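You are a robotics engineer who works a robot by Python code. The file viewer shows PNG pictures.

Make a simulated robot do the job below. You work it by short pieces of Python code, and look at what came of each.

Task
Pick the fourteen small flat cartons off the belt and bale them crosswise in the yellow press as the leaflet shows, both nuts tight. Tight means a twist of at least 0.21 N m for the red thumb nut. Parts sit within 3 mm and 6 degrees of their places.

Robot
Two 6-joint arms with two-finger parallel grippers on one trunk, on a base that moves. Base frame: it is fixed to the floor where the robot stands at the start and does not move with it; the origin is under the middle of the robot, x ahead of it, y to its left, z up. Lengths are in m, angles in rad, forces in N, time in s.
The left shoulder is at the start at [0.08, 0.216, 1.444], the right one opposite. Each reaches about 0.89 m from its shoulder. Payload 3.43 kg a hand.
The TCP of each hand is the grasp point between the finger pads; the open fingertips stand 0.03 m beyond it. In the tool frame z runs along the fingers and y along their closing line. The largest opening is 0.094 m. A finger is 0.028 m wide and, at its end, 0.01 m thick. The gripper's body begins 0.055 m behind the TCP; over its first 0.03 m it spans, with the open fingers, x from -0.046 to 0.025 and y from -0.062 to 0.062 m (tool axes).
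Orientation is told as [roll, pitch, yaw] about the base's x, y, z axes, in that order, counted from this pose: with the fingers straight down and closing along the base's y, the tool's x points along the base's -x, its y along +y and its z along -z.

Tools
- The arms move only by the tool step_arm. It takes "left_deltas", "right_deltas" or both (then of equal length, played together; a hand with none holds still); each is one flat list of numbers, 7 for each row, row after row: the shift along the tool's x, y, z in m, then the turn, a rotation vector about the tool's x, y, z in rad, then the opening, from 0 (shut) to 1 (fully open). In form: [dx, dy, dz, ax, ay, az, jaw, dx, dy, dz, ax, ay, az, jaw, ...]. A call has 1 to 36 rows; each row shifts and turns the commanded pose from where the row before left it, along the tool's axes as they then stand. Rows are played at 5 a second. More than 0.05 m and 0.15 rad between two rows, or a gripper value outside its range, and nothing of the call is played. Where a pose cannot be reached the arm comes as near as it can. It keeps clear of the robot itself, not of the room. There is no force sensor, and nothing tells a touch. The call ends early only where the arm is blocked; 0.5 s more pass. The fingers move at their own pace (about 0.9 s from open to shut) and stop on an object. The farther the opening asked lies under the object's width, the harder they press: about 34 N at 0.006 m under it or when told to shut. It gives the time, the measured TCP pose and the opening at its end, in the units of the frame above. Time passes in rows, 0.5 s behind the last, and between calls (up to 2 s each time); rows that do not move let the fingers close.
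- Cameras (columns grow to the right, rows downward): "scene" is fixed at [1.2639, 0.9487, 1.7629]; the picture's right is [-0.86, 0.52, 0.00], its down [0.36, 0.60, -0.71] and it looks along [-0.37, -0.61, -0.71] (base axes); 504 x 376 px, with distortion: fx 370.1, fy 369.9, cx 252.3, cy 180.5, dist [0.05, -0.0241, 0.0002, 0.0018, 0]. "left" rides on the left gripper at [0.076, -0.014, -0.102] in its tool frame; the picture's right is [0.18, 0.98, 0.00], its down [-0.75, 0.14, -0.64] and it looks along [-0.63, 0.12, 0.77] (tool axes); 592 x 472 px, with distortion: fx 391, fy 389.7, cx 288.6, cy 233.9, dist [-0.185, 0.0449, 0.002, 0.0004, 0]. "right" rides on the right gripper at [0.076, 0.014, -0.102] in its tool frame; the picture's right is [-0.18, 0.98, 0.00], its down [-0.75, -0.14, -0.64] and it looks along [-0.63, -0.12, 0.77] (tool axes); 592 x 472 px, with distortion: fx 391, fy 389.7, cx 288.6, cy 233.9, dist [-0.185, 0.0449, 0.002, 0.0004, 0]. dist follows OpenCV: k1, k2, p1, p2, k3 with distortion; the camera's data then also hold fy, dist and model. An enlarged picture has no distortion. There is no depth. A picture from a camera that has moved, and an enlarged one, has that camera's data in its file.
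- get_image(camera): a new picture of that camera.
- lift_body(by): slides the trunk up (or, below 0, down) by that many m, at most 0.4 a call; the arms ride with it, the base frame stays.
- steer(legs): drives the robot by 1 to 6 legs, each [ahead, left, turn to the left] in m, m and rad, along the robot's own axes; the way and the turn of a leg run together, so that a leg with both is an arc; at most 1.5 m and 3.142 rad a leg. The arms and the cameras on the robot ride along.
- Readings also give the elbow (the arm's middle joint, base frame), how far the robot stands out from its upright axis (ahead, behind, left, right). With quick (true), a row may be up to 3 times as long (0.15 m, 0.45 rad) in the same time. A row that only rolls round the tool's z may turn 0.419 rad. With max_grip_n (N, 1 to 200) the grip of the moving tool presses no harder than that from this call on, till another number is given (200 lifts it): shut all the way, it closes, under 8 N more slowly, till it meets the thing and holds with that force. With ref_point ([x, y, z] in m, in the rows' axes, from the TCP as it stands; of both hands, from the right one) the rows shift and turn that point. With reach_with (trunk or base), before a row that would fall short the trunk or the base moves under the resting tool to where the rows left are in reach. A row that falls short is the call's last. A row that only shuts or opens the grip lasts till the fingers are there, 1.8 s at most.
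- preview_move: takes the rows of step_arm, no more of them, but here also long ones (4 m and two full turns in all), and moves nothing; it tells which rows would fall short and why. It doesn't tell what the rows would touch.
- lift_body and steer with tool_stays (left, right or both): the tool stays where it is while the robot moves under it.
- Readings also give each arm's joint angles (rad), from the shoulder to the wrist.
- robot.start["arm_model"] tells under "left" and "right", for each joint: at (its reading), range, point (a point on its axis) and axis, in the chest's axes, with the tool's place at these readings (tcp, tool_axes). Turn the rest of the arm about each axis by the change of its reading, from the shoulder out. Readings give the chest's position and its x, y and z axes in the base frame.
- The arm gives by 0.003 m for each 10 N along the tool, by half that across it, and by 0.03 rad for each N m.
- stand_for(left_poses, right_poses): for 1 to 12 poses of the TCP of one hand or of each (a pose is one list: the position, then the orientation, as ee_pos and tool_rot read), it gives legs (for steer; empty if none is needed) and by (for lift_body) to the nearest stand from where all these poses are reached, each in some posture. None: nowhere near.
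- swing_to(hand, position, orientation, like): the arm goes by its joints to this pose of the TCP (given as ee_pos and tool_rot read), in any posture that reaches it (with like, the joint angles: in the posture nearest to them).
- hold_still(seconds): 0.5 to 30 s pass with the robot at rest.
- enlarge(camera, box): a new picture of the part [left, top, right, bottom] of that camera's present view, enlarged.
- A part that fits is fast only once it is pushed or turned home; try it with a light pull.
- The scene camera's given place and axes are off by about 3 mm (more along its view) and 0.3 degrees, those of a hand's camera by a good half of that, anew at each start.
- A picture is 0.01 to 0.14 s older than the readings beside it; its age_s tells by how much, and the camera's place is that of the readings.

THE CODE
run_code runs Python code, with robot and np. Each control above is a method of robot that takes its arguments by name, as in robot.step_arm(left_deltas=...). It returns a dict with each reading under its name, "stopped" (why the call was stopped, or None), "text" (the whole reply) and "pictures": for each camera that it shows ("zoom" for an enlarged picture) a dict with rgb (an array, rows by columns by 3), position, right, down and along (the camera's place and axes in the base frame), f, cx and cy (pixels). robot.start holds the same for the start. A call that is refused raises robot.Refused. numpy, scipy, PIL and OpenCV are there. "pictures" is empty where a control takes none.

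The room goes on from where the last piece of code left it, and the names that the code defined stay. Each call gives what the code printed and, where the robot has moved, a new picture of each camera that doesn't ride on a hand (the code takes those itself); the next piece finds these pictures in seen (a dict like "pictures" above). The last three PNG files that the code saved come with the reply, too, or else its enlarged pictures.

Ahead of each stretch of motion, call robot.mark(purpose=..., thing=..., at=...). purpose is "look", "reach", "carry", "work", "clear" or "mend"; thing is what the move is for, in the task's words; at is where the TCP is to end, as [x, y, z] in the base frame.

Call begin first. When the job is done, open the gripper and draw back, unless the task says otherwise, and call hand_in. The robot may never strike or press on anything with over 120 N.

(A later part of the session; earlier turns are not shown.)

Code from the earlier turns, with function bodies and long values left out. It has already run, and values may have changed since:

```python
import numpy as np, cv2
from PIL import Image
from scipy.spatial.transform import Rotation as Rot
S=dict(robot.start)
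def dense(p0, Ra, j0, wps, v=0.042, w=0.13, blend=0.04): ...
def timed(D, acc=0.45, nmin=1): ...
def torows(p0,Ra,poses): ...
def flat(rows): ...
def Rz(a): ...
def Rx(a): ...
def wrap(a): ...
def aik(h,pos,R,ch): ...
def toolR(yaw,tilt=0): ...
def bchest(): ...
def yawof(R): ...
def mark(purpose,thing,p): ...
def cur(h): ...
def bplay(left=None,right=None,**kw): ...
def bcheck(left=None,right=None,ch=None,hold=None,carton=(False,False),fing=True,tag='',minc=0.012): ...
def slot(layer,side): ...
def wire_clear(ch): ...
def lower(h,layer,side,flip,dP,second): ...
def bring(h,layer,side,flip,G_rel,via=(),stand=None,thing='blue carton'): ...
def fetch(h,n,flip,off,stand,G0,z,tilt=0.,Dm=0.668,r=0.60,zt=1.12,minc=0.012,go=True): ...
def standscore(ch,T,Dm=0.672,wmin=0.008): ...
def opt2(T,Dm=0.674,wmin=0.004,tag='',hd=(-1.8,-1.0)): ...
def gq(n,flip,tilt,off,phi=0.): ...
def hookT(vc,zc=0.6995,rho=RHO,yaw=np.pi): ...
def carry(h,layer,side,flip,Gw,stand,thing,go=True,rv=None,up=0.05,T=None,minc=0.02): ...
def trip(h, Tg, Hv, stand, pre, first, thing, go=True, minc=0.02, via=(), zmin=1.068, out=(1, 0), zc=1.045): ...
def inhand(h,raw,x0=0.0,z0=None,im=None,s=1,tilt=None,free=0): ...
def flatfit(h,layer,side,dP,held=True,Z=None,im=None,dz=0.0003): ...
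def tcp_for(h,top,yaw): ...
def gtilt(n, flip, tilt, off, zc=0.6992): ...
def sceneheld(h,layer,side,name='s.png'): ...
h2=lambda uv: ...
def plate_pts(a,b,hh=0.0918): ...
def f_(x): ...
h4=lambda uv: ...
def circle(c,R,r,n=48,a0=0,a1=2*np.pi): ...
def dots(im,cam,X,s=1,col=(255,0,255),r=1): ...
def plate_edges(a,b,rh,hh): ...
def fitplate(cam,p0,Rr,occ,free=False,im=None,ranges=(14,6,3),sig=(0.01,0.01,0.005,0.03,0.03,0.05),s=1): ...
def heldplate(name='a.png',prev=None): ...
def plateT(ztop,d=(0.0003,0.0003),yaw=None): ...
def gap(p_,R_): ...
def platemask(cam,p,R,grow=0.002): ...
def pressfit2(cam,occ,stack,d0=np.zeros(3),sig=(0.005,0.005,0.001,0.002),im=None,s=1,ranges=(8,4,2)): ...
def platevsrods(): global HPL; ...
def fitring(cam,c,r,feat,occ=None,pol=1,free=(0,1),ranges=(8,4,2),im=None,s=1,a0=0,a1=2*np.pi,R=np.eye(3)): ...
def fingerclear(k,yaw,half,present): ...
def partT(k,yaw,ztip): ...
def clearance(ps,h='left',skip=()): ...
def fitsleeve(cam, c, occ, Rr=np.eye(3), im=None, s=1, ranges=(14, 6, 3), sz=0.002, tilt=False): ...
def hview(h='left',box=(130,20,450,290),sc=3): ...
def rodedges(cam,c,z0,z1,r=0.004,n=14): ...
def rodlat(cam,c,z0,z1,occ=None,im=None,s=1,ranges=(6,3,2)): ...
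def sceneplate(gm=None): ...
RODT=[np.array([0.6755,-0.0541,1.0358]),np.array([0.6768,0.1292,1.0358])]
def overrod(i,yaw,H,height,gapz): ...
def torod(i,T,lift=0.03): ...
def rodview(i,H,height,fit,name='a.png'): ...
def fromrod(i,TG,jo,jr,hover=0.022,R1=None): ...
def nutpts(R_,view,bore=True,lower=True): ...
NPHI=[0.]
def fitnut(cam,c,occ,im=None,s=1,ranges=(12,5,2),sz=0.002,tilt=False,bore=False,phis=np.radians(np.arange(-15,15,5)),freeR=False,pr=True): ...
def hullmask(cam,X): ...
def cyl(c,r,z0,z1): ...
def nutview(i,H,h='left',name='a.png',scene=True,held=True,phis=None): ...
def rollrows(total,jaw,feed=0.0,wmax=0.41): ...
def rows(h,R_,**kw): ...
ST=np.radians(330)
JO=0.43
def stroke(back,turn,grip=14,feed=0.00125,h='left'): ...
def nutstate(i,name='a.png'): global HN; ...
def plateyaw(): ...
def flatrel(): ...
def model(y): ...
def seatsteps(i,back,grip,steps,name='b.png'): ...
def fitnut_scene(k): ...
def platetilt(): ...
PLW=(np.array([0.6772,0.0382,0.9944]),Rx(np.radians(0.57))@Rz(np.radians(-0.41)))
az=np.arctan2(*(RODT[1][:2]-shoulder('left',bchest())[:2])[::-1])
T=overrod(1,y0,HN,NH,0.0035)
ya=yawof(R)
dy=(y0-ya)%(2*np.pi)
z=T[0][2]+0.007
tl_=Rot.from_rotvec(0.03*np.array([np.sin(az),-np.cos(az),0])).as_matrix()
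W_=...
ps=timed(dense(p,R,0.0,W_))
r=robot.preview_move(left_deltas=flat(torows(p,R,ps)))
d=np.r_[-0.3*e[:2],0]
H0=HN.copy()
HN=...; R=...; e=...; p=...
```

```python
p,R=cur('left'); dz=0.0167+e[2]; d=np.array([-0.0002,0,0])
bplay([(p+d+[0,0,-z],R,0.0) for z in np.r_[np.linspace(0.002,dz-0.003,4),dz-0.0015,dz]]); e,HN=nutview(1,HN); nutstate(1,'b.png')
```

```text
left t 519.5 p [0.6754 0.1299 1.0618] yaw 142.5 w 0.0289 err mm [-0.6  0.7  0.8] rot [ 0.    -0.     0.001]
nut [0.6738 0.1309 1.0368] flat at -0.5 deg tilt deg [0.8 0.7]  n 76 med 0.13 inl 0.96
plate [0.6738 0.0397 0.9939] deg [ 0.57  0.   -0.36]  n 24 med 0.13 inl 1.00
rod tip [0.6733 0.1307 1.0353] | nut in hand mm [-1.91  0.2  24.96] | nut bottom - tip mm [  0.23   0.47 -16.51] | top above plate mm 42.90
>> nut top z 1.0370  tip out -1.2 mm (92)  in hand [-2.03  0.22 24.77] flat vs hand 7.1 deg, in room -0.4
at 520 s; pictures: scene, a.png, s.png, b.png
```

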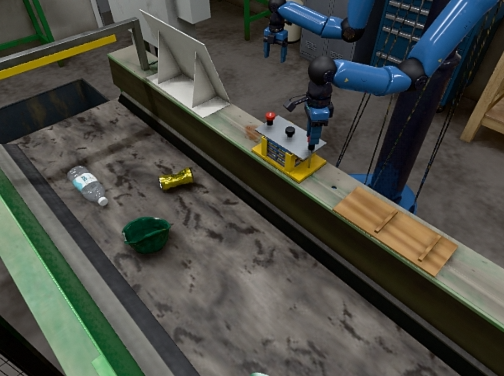

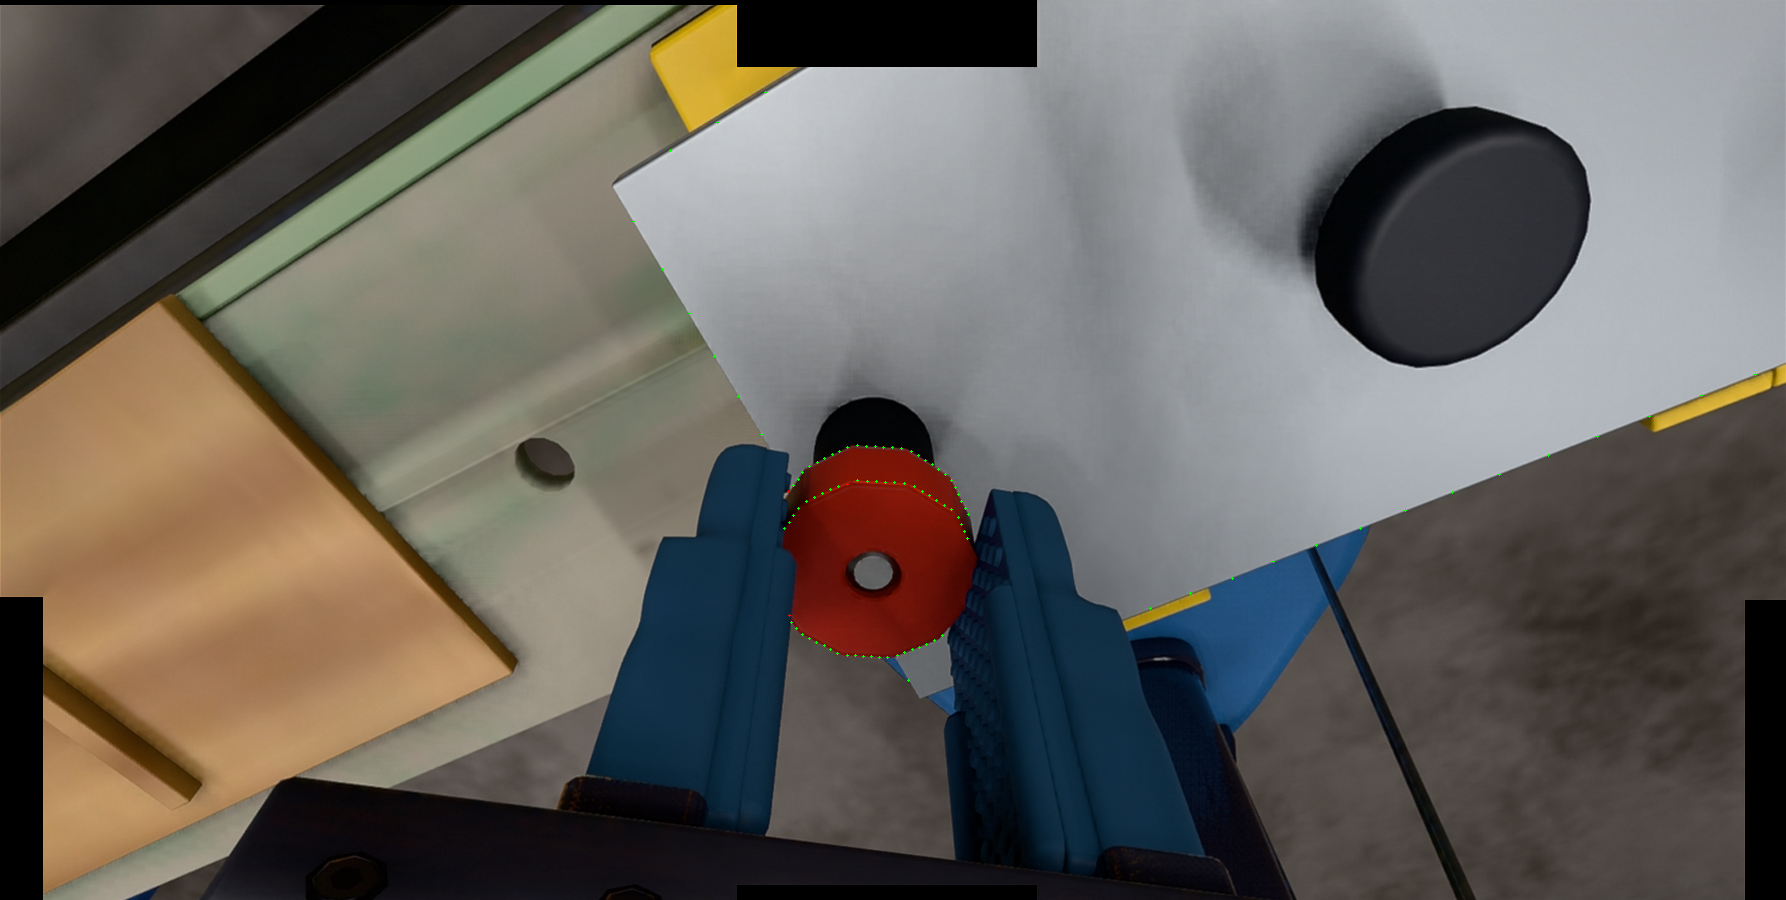

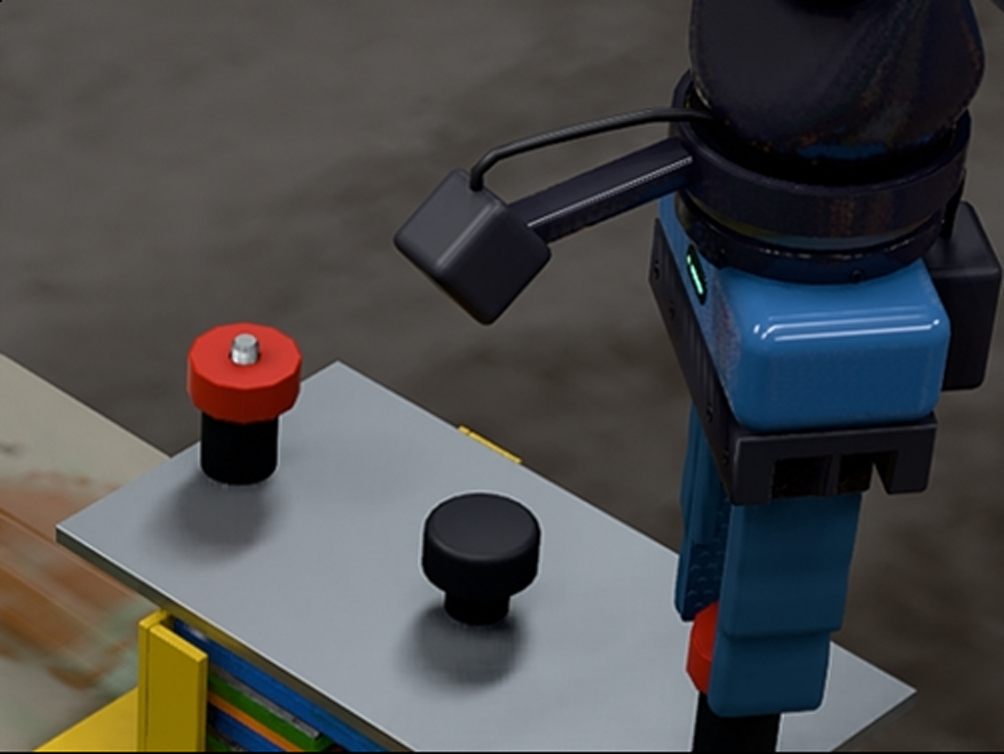

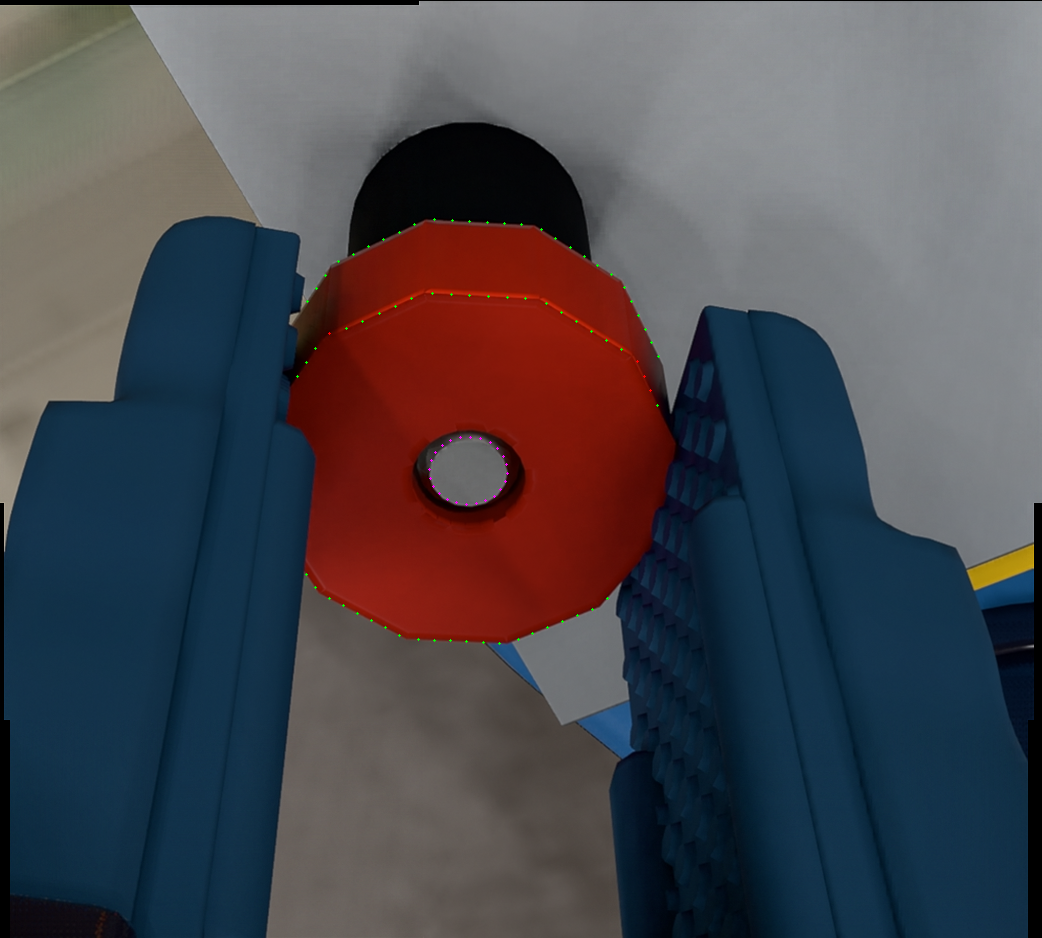

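```python
mark('work','red thumb nut',cur('left')[0]-[0,0,0.006])
rows('left',[[0,0,0.0007,0,0,0,0]]*2+rollrows(ST,0.0,0.00115),max_grip_n=14); nutstate(1,'a.png')
rows('left',[[0,0,0,0,0,0,JO]]+rollrows(-ST,JO)+[[0,0,0,0,0,0,0.0]],max_grip_n=14); nutstate(1,'b.png')
rows('left',rollrows(ST,0.0,0.00115),max_grip_n=14); nutstate(1,'c.png')
```

```text
left t 523.7 p [0.6765 0.1302 1.0611] yaw 172.7 q7 -2.873 w 0.0289 stopped None
>> nut top z 1.0368  tip out 0.5 mm (85)  in hand [-1.93  0.19 24.31] flat vs hand 7.7 deg, in room 0.4
left t 528.8 p [0.676  0.1296 1.0582] yaw 142.8 q7 2.89 w 0.0313 stopped None
>> nut top z 1.0364  tip out 0.4 mm (84)  in hand [-2.16  0.27 21.83] flat vs hand 7.5 deg, in room 0.3
left t 532.6 p [0.6753 0.1295 1.057 ] yaw 172.6 q7 -2.875 w 0.0306 stopped None
>> nut top z 1.0352  tip out 1.6 mm (76)  in hand [-1.36  0.19 21.79] flat vs hand 12.0 deg, in room 4.5
at 533 s; pictures: scene, a.png, b.png, c.png
```

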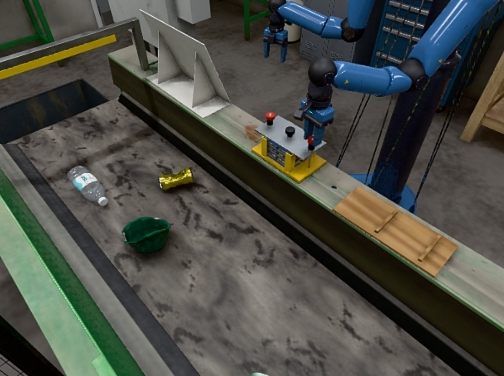

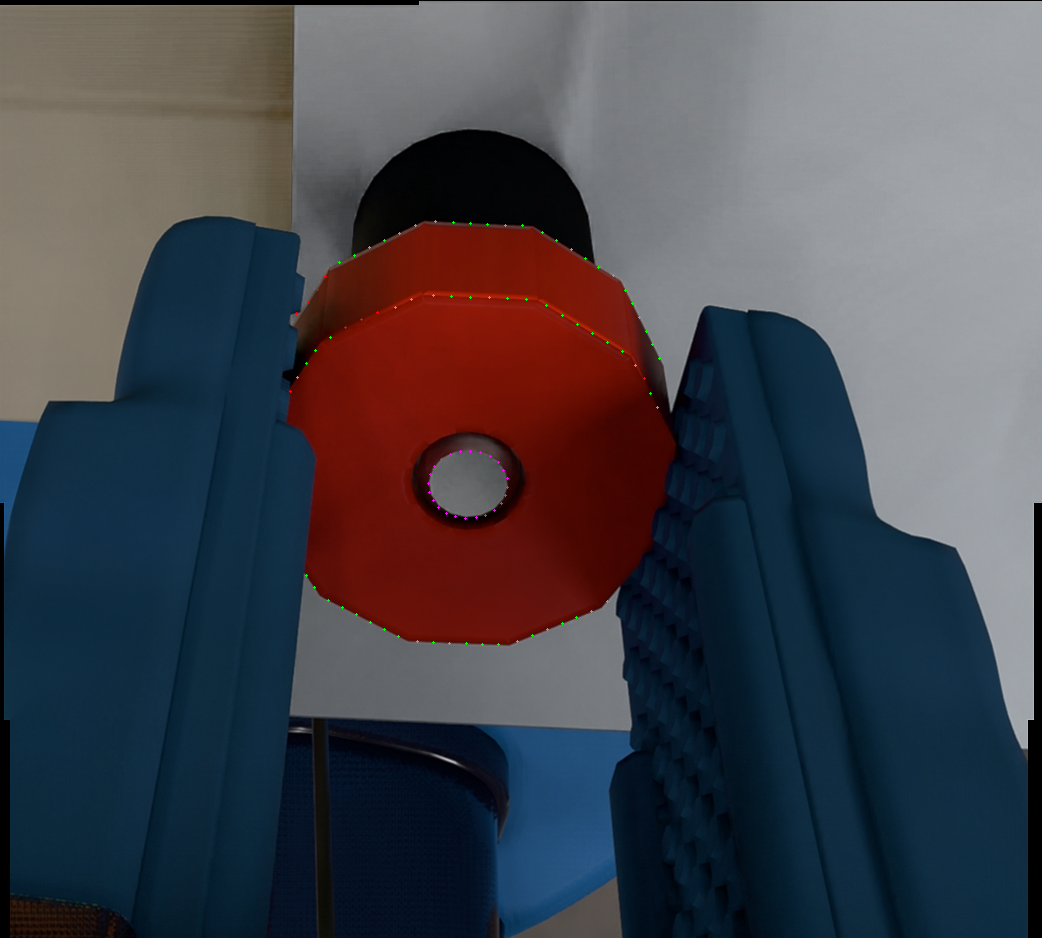

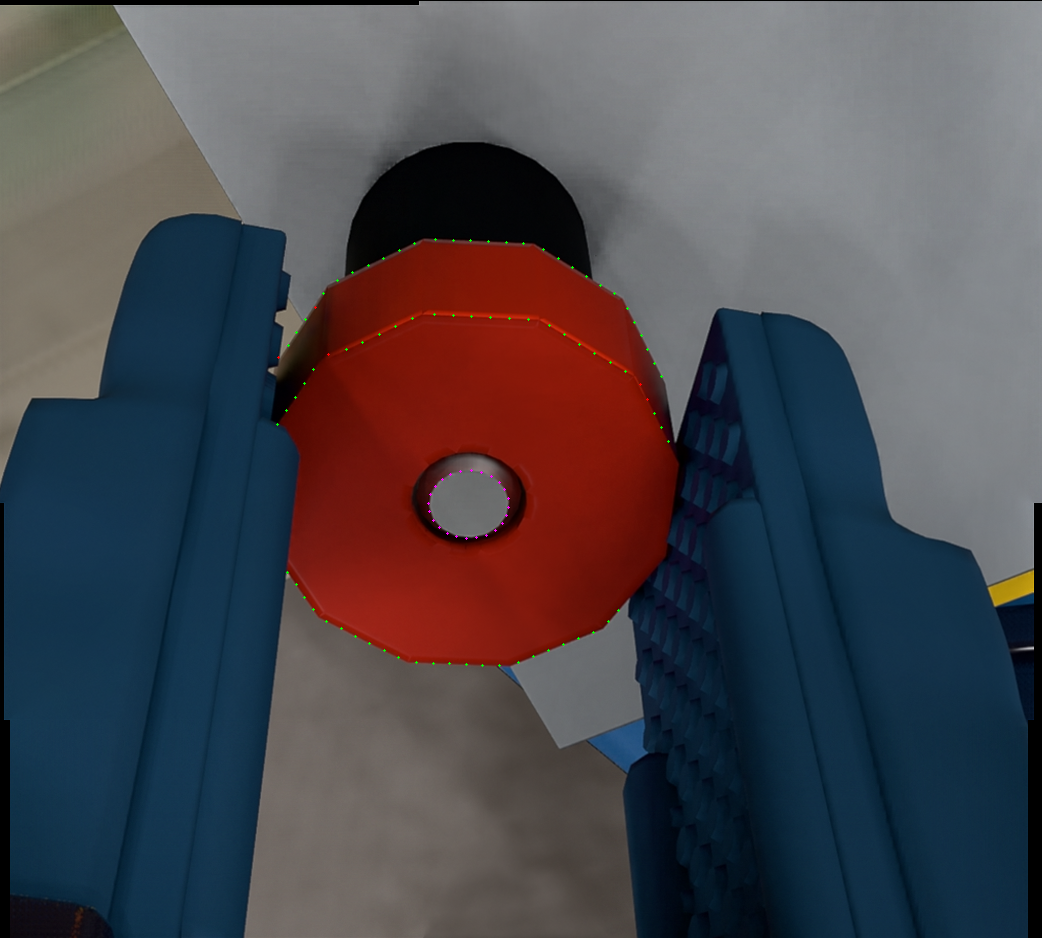

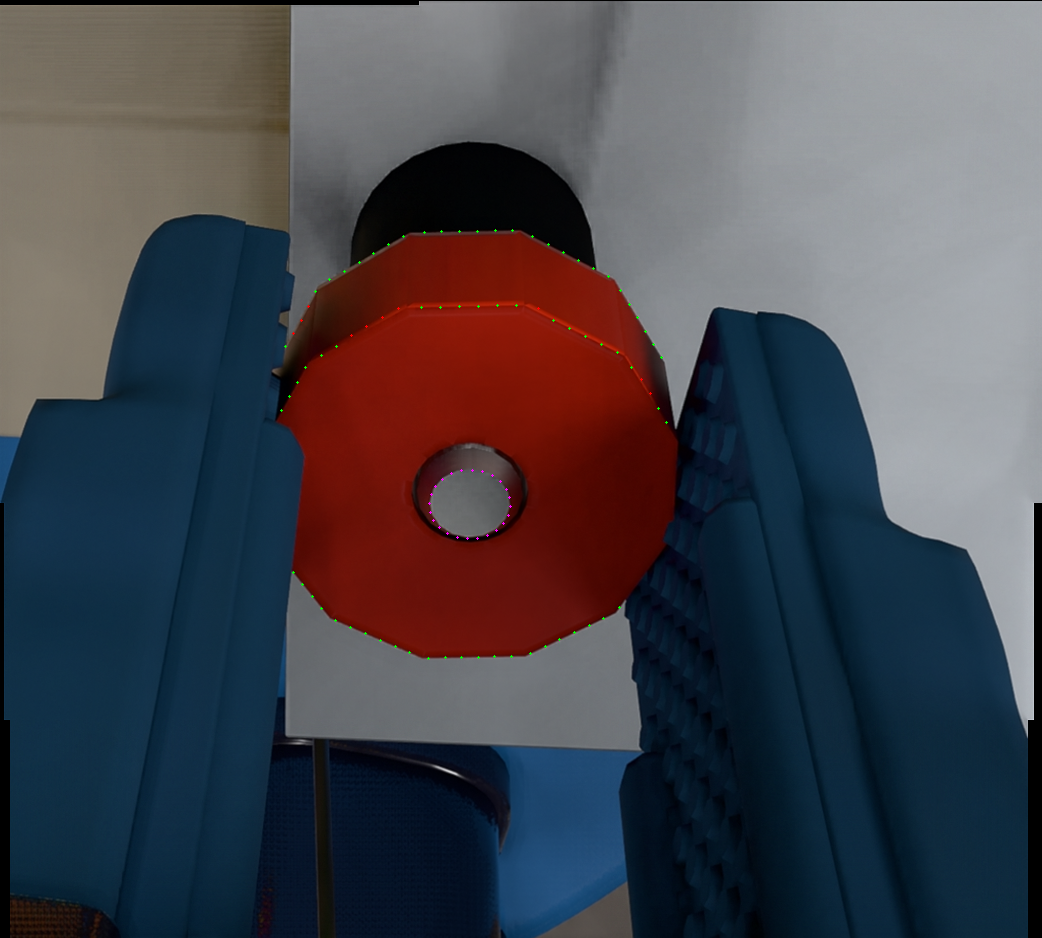

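```python
stroke(ST,ST); nutstate(1,'a.png')
stroke(ST,ST); nutstate(1,'b.png'); cs2=platetilt()
```

```text
left t 538.0 p [0.6769 0.1295 1.056 ] yaw 142.8 q7 2.89 w 0.0317 stopped None
left t 541.8 p [0.6767 0.1298 1.0549] yaw 172.6 q7 -2.875 w 0.0316 stopped None
>> nut top z 1.0338  tip out 2.7 mm (75)  in hand [-2.46  0.17 21.03] flat vs hand 12.5 deg, in room 5.0
left t 547.1 p [0.6761 0.1297 1.0556] yaw 142.8 q7 2.89 w 0.0298 stopped None
left t 550.9 p [0.6757 0.13   1.0543] yaw 172.5 q7 -2.875 w 0.0291 stopped None
>> nut top z 1.0327  tip out 3.8 mm (65)  in hand [-1.73  0.19 21.65] flat vs hand 8.9 deg, in room 1.5
scene plate shift mm [ 1.09 -0.83] deg 0.00 67 0.35
plate in scene: shift mm [ 1.16 -0.84] yaw, tilt deg [ 0.33 -0.28] 0.10
at 551 s; pictures: scene, a.png, b.png, s.png
```

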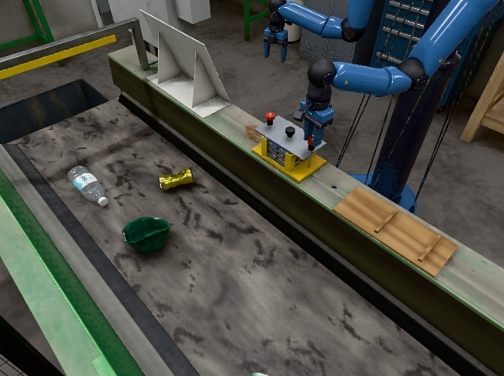

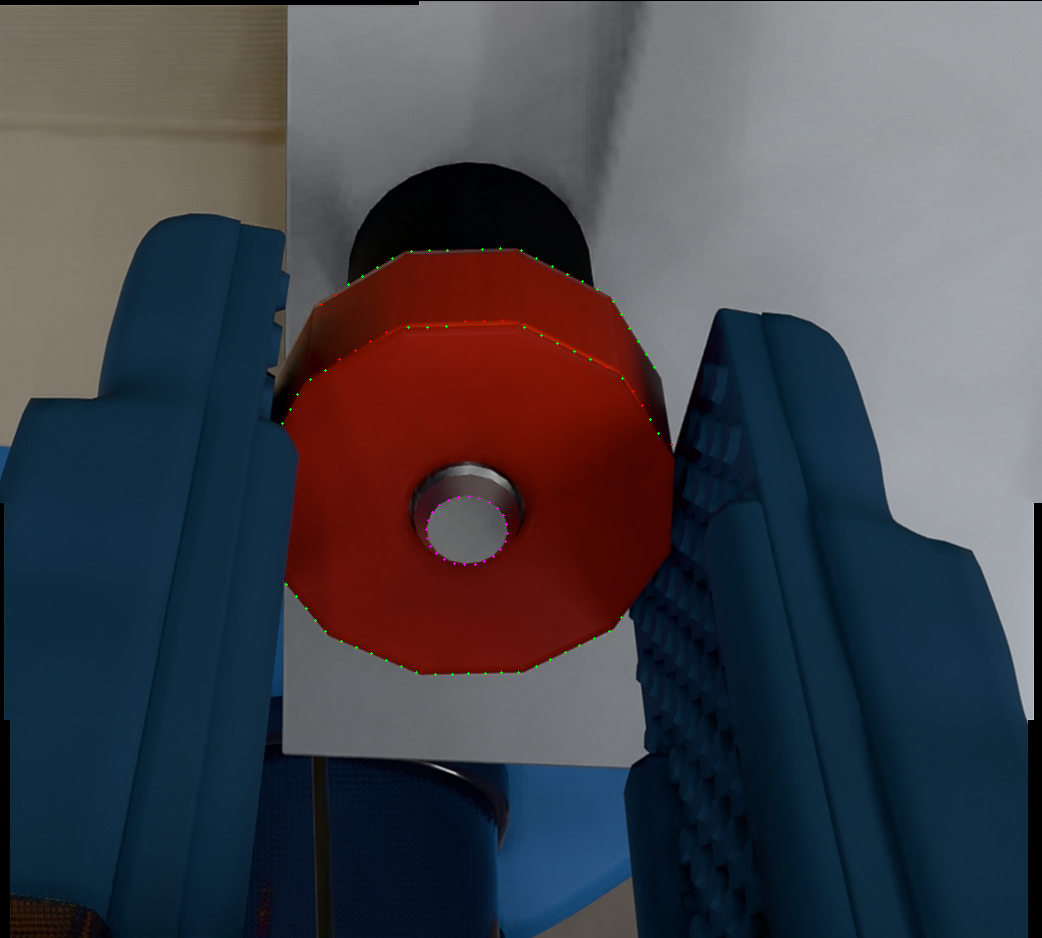

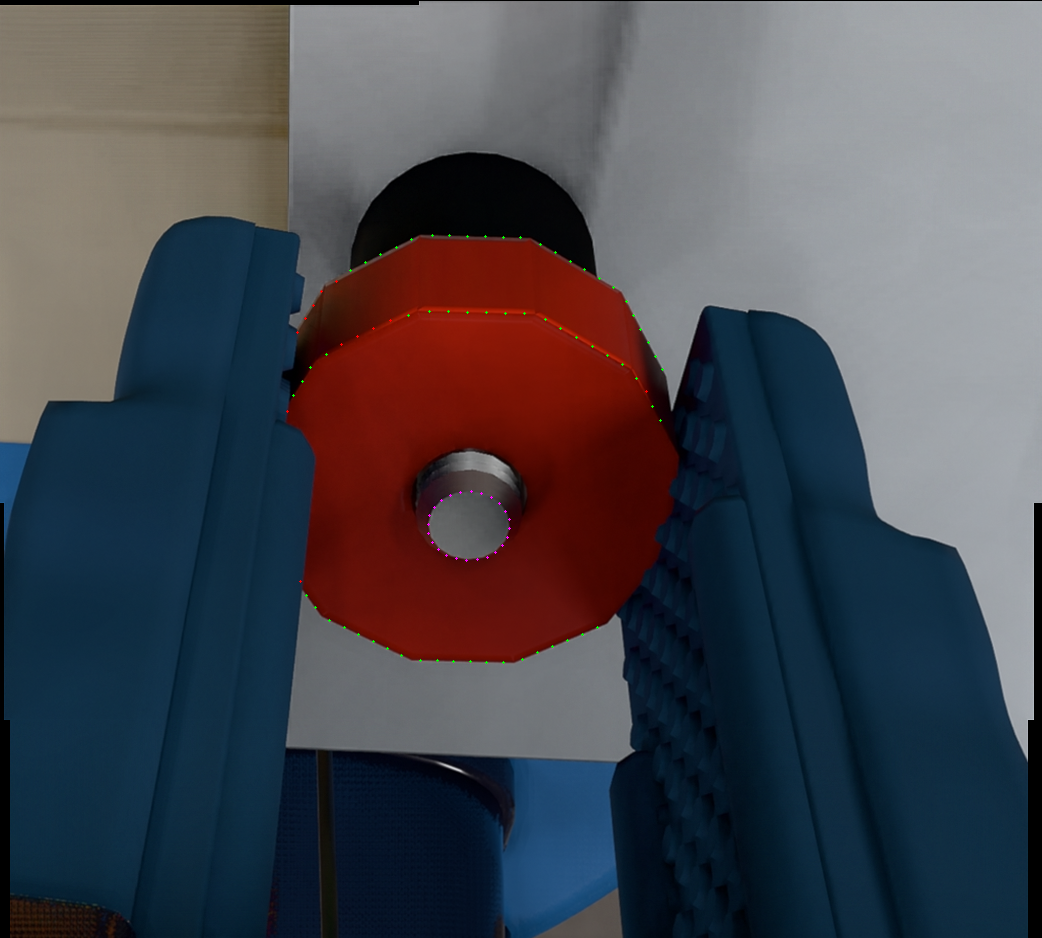

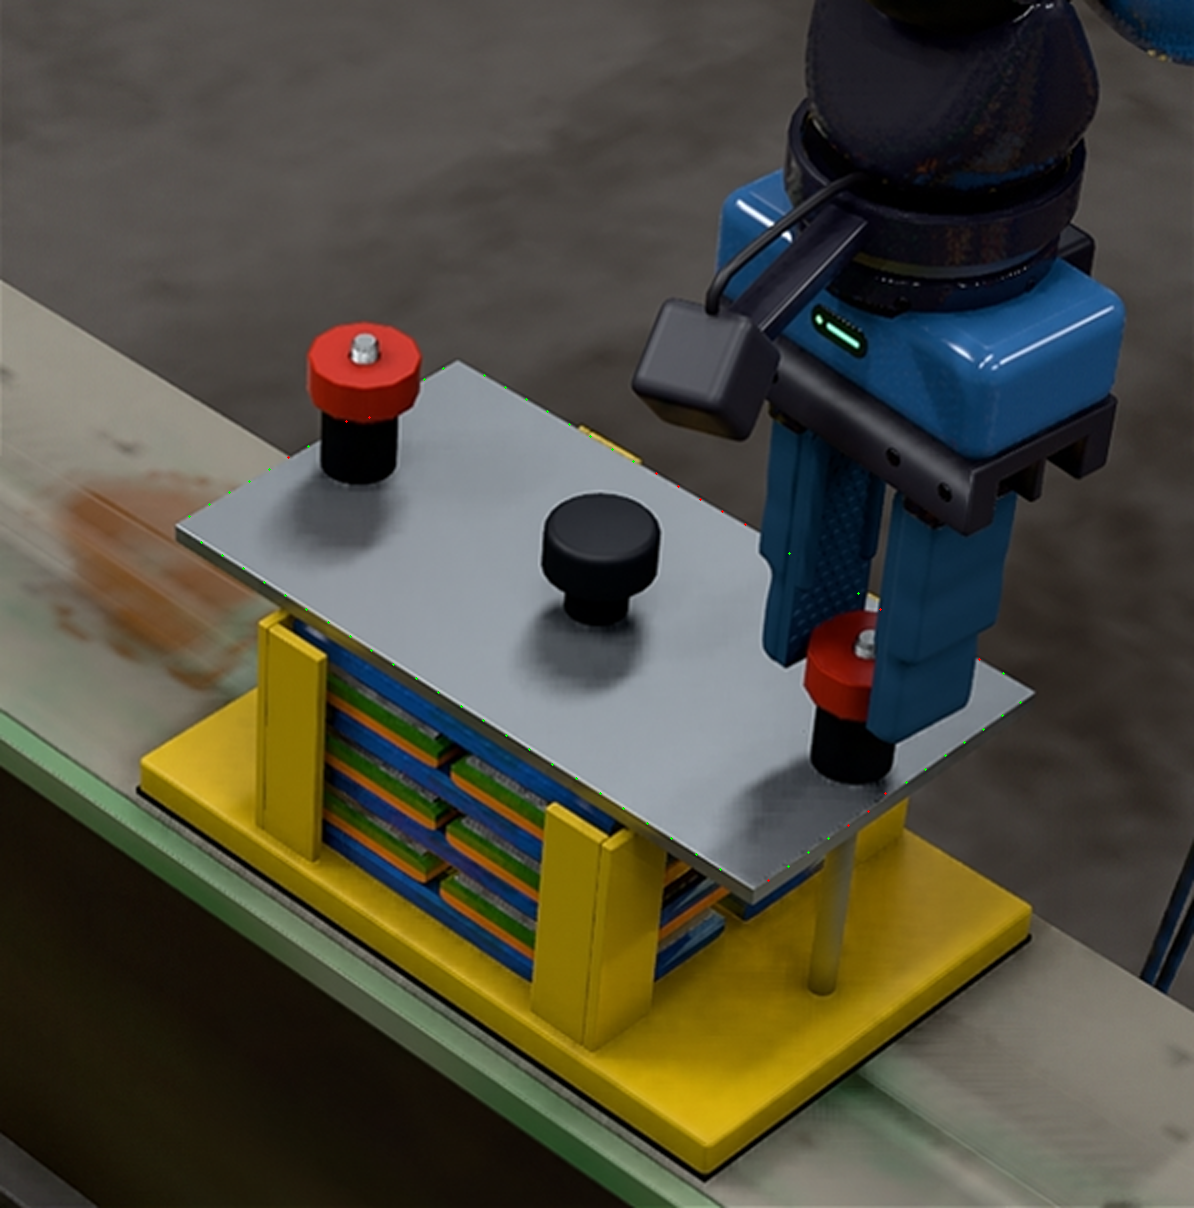

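```python
def seatsteps(i,back,grip,steps,name='b.png',slip=6):
    global Q0,TOT,PY0,F0
    rows('left',[[0,0,-0.0003,0,0,0,JO]]+rollrows(-back,JO)+[[0,0,0,0,0,0,0.0]],max_grip_n=grip); nutstate(i,'a.png'); F0=flatrel(); PY0=plateyaw(); Q0=S['left_joint angles'][6]; TOT=0
    return turnsteps(i,grip,steps,name,slip)
def turnsteps(i,grip,steps,name='b.png',slip=6,wmax=0.41):
    global TOT,F0
    for st in np.radians(steps):
        rows('left',rollrows(st,0.0,0.0003*st/1.83,wmax),max_grip_n=grip); TOT+=st; nutstate(i,name); lag=S['left_joint angles'][6]-(Q0-TOT)
        d=(flatrel()-F0+np.pi/12)%(np.pi/6)-np.pi/12; F0=flatrel()
        print('   lag by joint %.4f  by plate %.4f  slip %.1f deg'%(lag,wrap(plateyaw()-(PY0-TOT)),np.degrees(d)))
        if abs(d)>np.radians(slip) or lag>0.004: return True
    return False
PLW=(PLW[0],Rx(np.radians(0.15))@Rz(np.radians(-0.41)))
print(seatsteps(1,ST,14,(105,105,105))); cs2=platetilt()
```

```text
left t 556.6 p [0.6764 0.1293 1.0545] yaw 142.7 q7 2.889 w 0.0307 stopped None
>> nut top z 1.0334  tip out -2.0 mm (67)  in hand [-2.12  0.25 21.05] flat vs hand 8.5 deg, in room 1.2
left t 558.4 p [0.6741 0.129  1.0543] yaw 37.8 q7 1.058 w 0.0304 stopped None
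>> nut top z 1.0327  tip out 4.1 mm (96)  in hand [-2.09  0.25 21.51] flat vs hand 1.3 deg, in room 9.1
   lag by joint 0.0016  by plate 0.0049  slip -7.2 deg
True
scene plate shift mm [ 1.13 -0.8 ] deg 0.28 68 0.30
plate in scene: shift mm [ 1.2  -0.75] yaw, tilt deg [0.22 0.13] 0.07
at 558 s; pictures: scene, a.png, b.png, s.png
```

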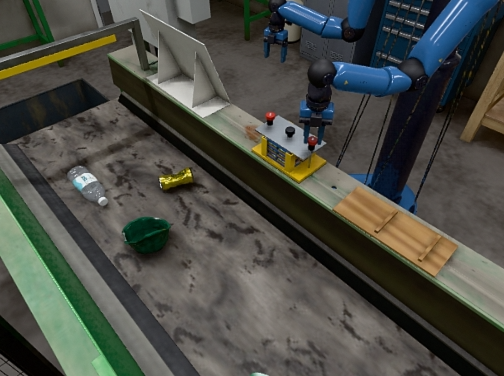

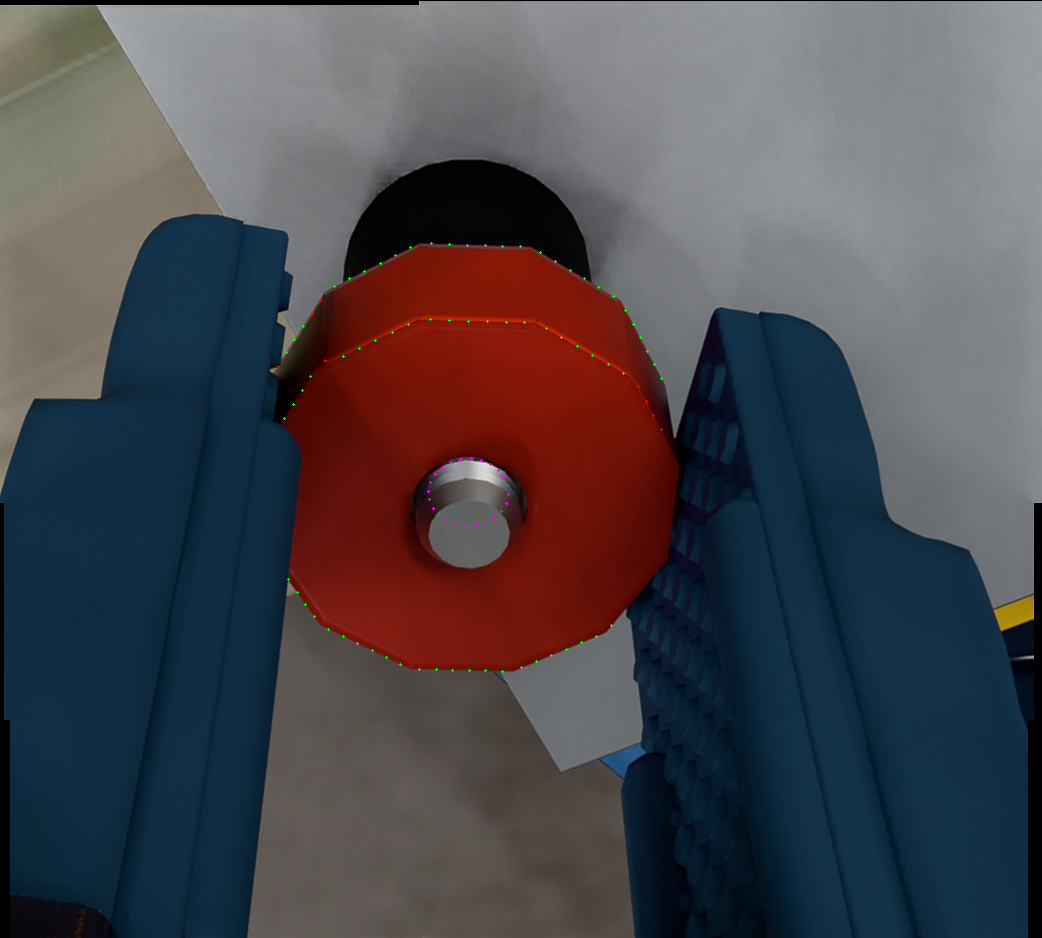

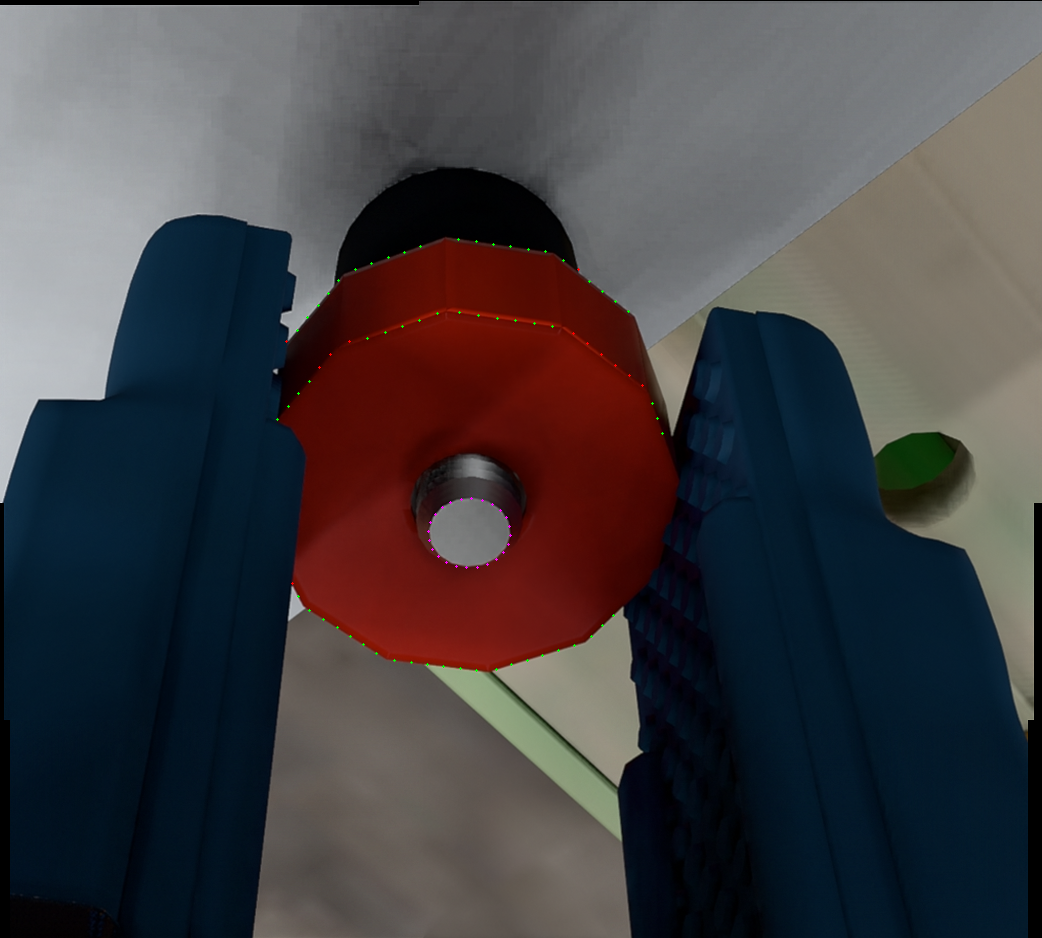

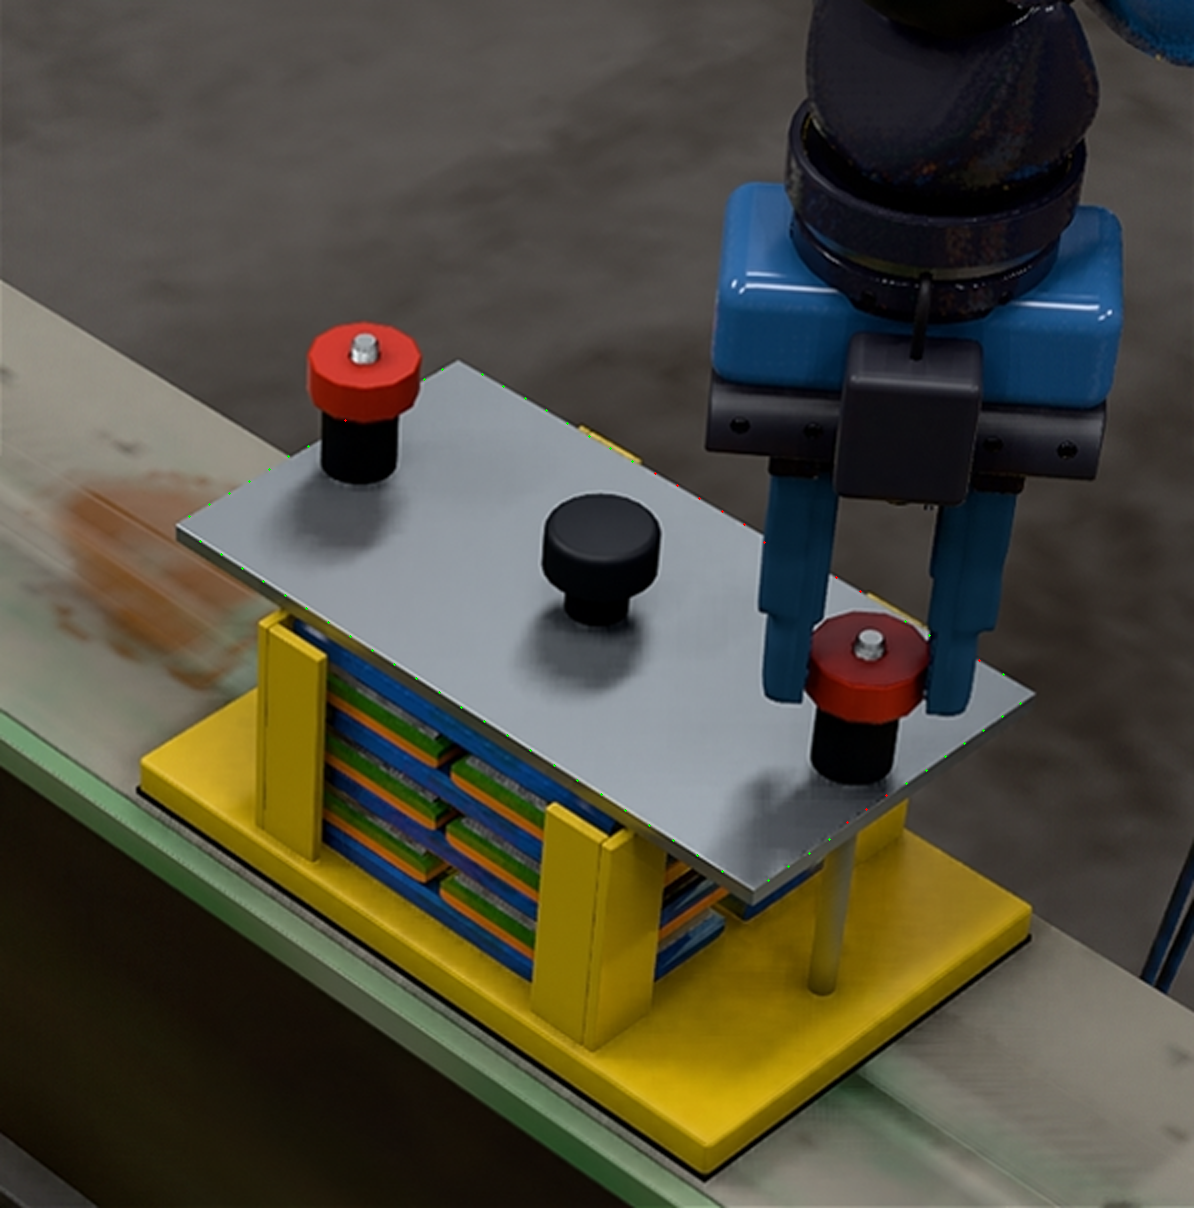

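```python
def tighten(i,grip,n,step=25,lagmax=0.0075):
    global TOT,F0
    for k in range(n):
        st=np.radians(step); rows('left',[[0,0,0,0,0,st*x,0.0] for x in(0.2,0.3,0.3,0.2)],max_grip_n=grip); TOT+=st; nutstate(i,'b.png'); lag=S['left_joint angles'][6]-(Q0-TOT)
        d=(flatrel()-F0+np.radians(2.5))%(np.pi/6)-np.radians(2.5); F0=flatrel()
        print('   lag by joint %.4f  by plate %.4f  slip %.1f of %d deg'%(lag,wrap(plateyaw()-(PY0-TOT)),np.degrees(d),step))
        if d>0.6*st or lag>lagmax: break
tighten(1,22,2)
```

```text
left t 559.7 p [0.6755 0.1299 1.0538] yaw 13.1 q7 0.625 w 0.0311 stopped None
>> nut top z 1.0321  tip out 3.8 mm (116)  in hand [-0.94  0.27 21.71] flat vs hand 7.4 deg, in room -9.5
   lag by joint 0.0049  by plate 0.0106  slip 6.1 of 25 deg
left t 561.3 p [0.6766 0.1293 1.055 ] yaw -12.6 q7 0.178 w 0.0296 stopped None
>> nut top z 1.0326  tip out 3.7 mm (149)  in hand [-0.32  0.26 22.42] flat vs hand 3.0 deg, in room -9.6
   lag by joint -0.0057  by plate -0.0011  slip 25.6 of 25 deg
at 561 s; pictures: scene, b.png
```

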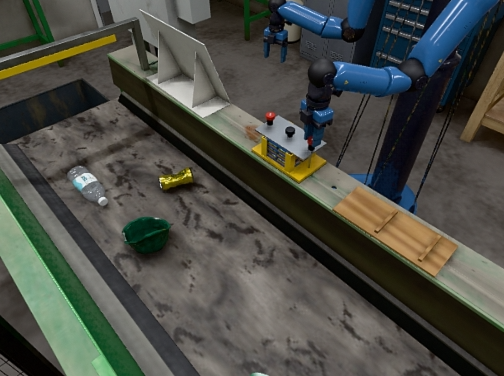

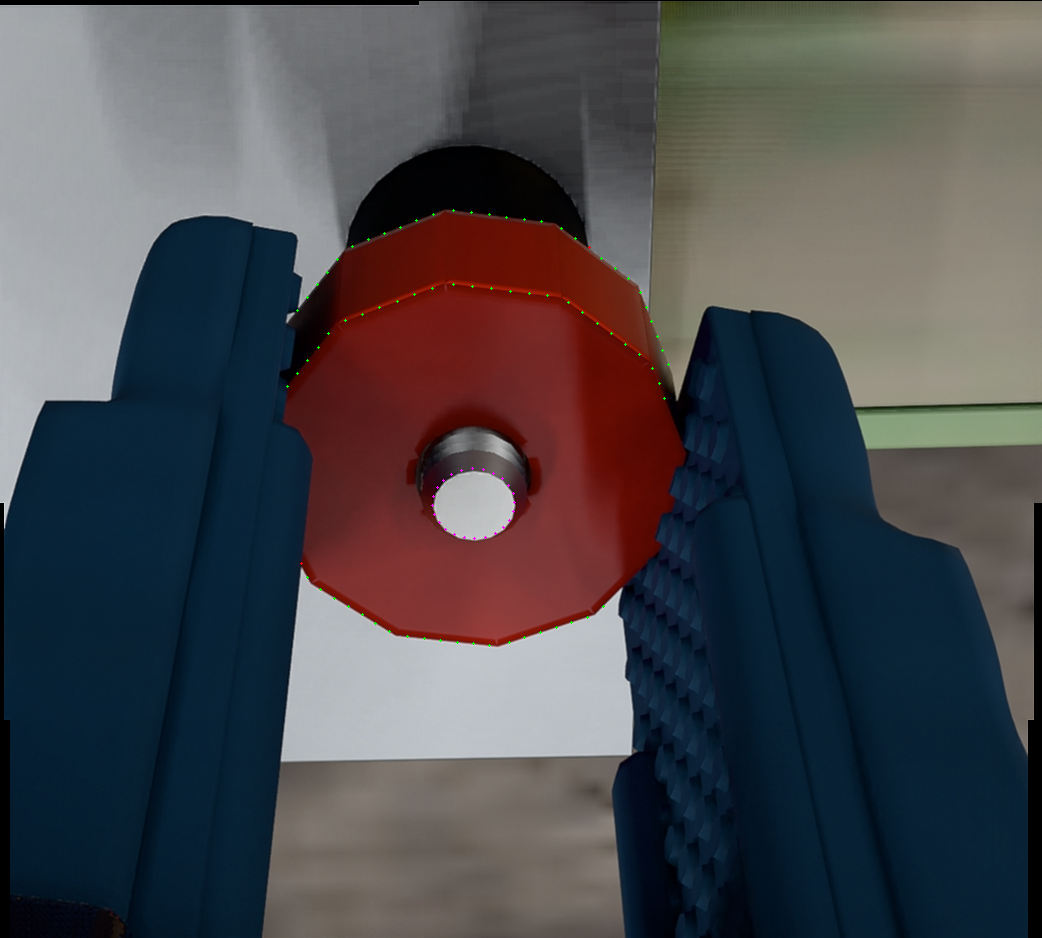

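```python
p,R=cur('left'); R=toolR(yawof(R)); TG=np.array([0.6743,-0.0538,1.0530]); HG=np.r_[TG[:2],1.077]
b=timed(dense(p,cur('left')[1],JO,[dict(p=[*p[:2],1.079],R=R,v=0.014,b=0.004),dict(p=[*TG[:2],1.082],v=0.035,b=0.004),dict(p=HG,v=0.008)]))
print(np.array([p_ for p_,R_,j_ in b]).round(4).T)
if bcheck(b,fing=False):
    mark('clear','red thumb nut',p+[0,0,0.024]); bplay([(p,cur('left')[1],JO)]); mark('reach','red thumb nut',TG); bplay(b)
    cam,T,occ,im=hview(); c_,_=fitnut(cam,np.r_[RODT[0][:2],1.031],occ|hullmask(cam,cyl(RODT[0],0.0055,1.031,1.037)),im=im); Image.fromarray(im).save('a.png'); print((T[1].T@(c_-T[0])*1000).round(2))
    cs2=platetilt()
```

```text
[[ 0.6766  0.6766  0.6763  0.6759  0.6755  0.6751  0.6746  0.6744  0.6743]
 [ 0.1293  0.1283  0.1063  0.0731  0.0399  0.0067 -0.0265 -0.0493 -0.0538]
 [ 1.0649  1.0779  1.0794  1.0799  1.0805  1.081   1.0816  1.0819  1.077 ]]
 left rows 9 clear 0.079 rod2/38 D 0.628 q1 -0.48..-0.19 q2max 0.73 q6min -1.99 q7 0.18..0.47 
 right rows 1 clear 0.317 ledge/27 D 0.470 q1 0.96..0.96 q2max -0.01 q6min -1.84 q7 -1.40..-1.40 
 arm to arm 0.282 OK
left t 562.3 p [0.6764 0.129  1.0553] yaw -12.5 w 0.0406 err mm [-0.2 -0.3  0.3] rot [-0.006  0.007  0.001]
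left t 564.6 p [ 0.6745 -0.0541  1.0746] yaw -12.5 w 0.0406 err mm [ 0.2 -0.3 -2.4] rot [0.004 0.001 0.001]
nut [ 0.6751 -0.0539  1.0314] flat at -0.5 deg tilt deg [-0. -0.]  n 96 med 0.27 inl 0.81
[-0.61  0.13 43.17]
scene plate shift mm [ 1.08 -0.72] deg 0.30 72 0.27
plate in scene: shift mm [ 1.18 -0.7 ] yaw, tilt deg [0.31 0.07] 0.13
at 565 s; pictures: scene, a.png, s.png
```

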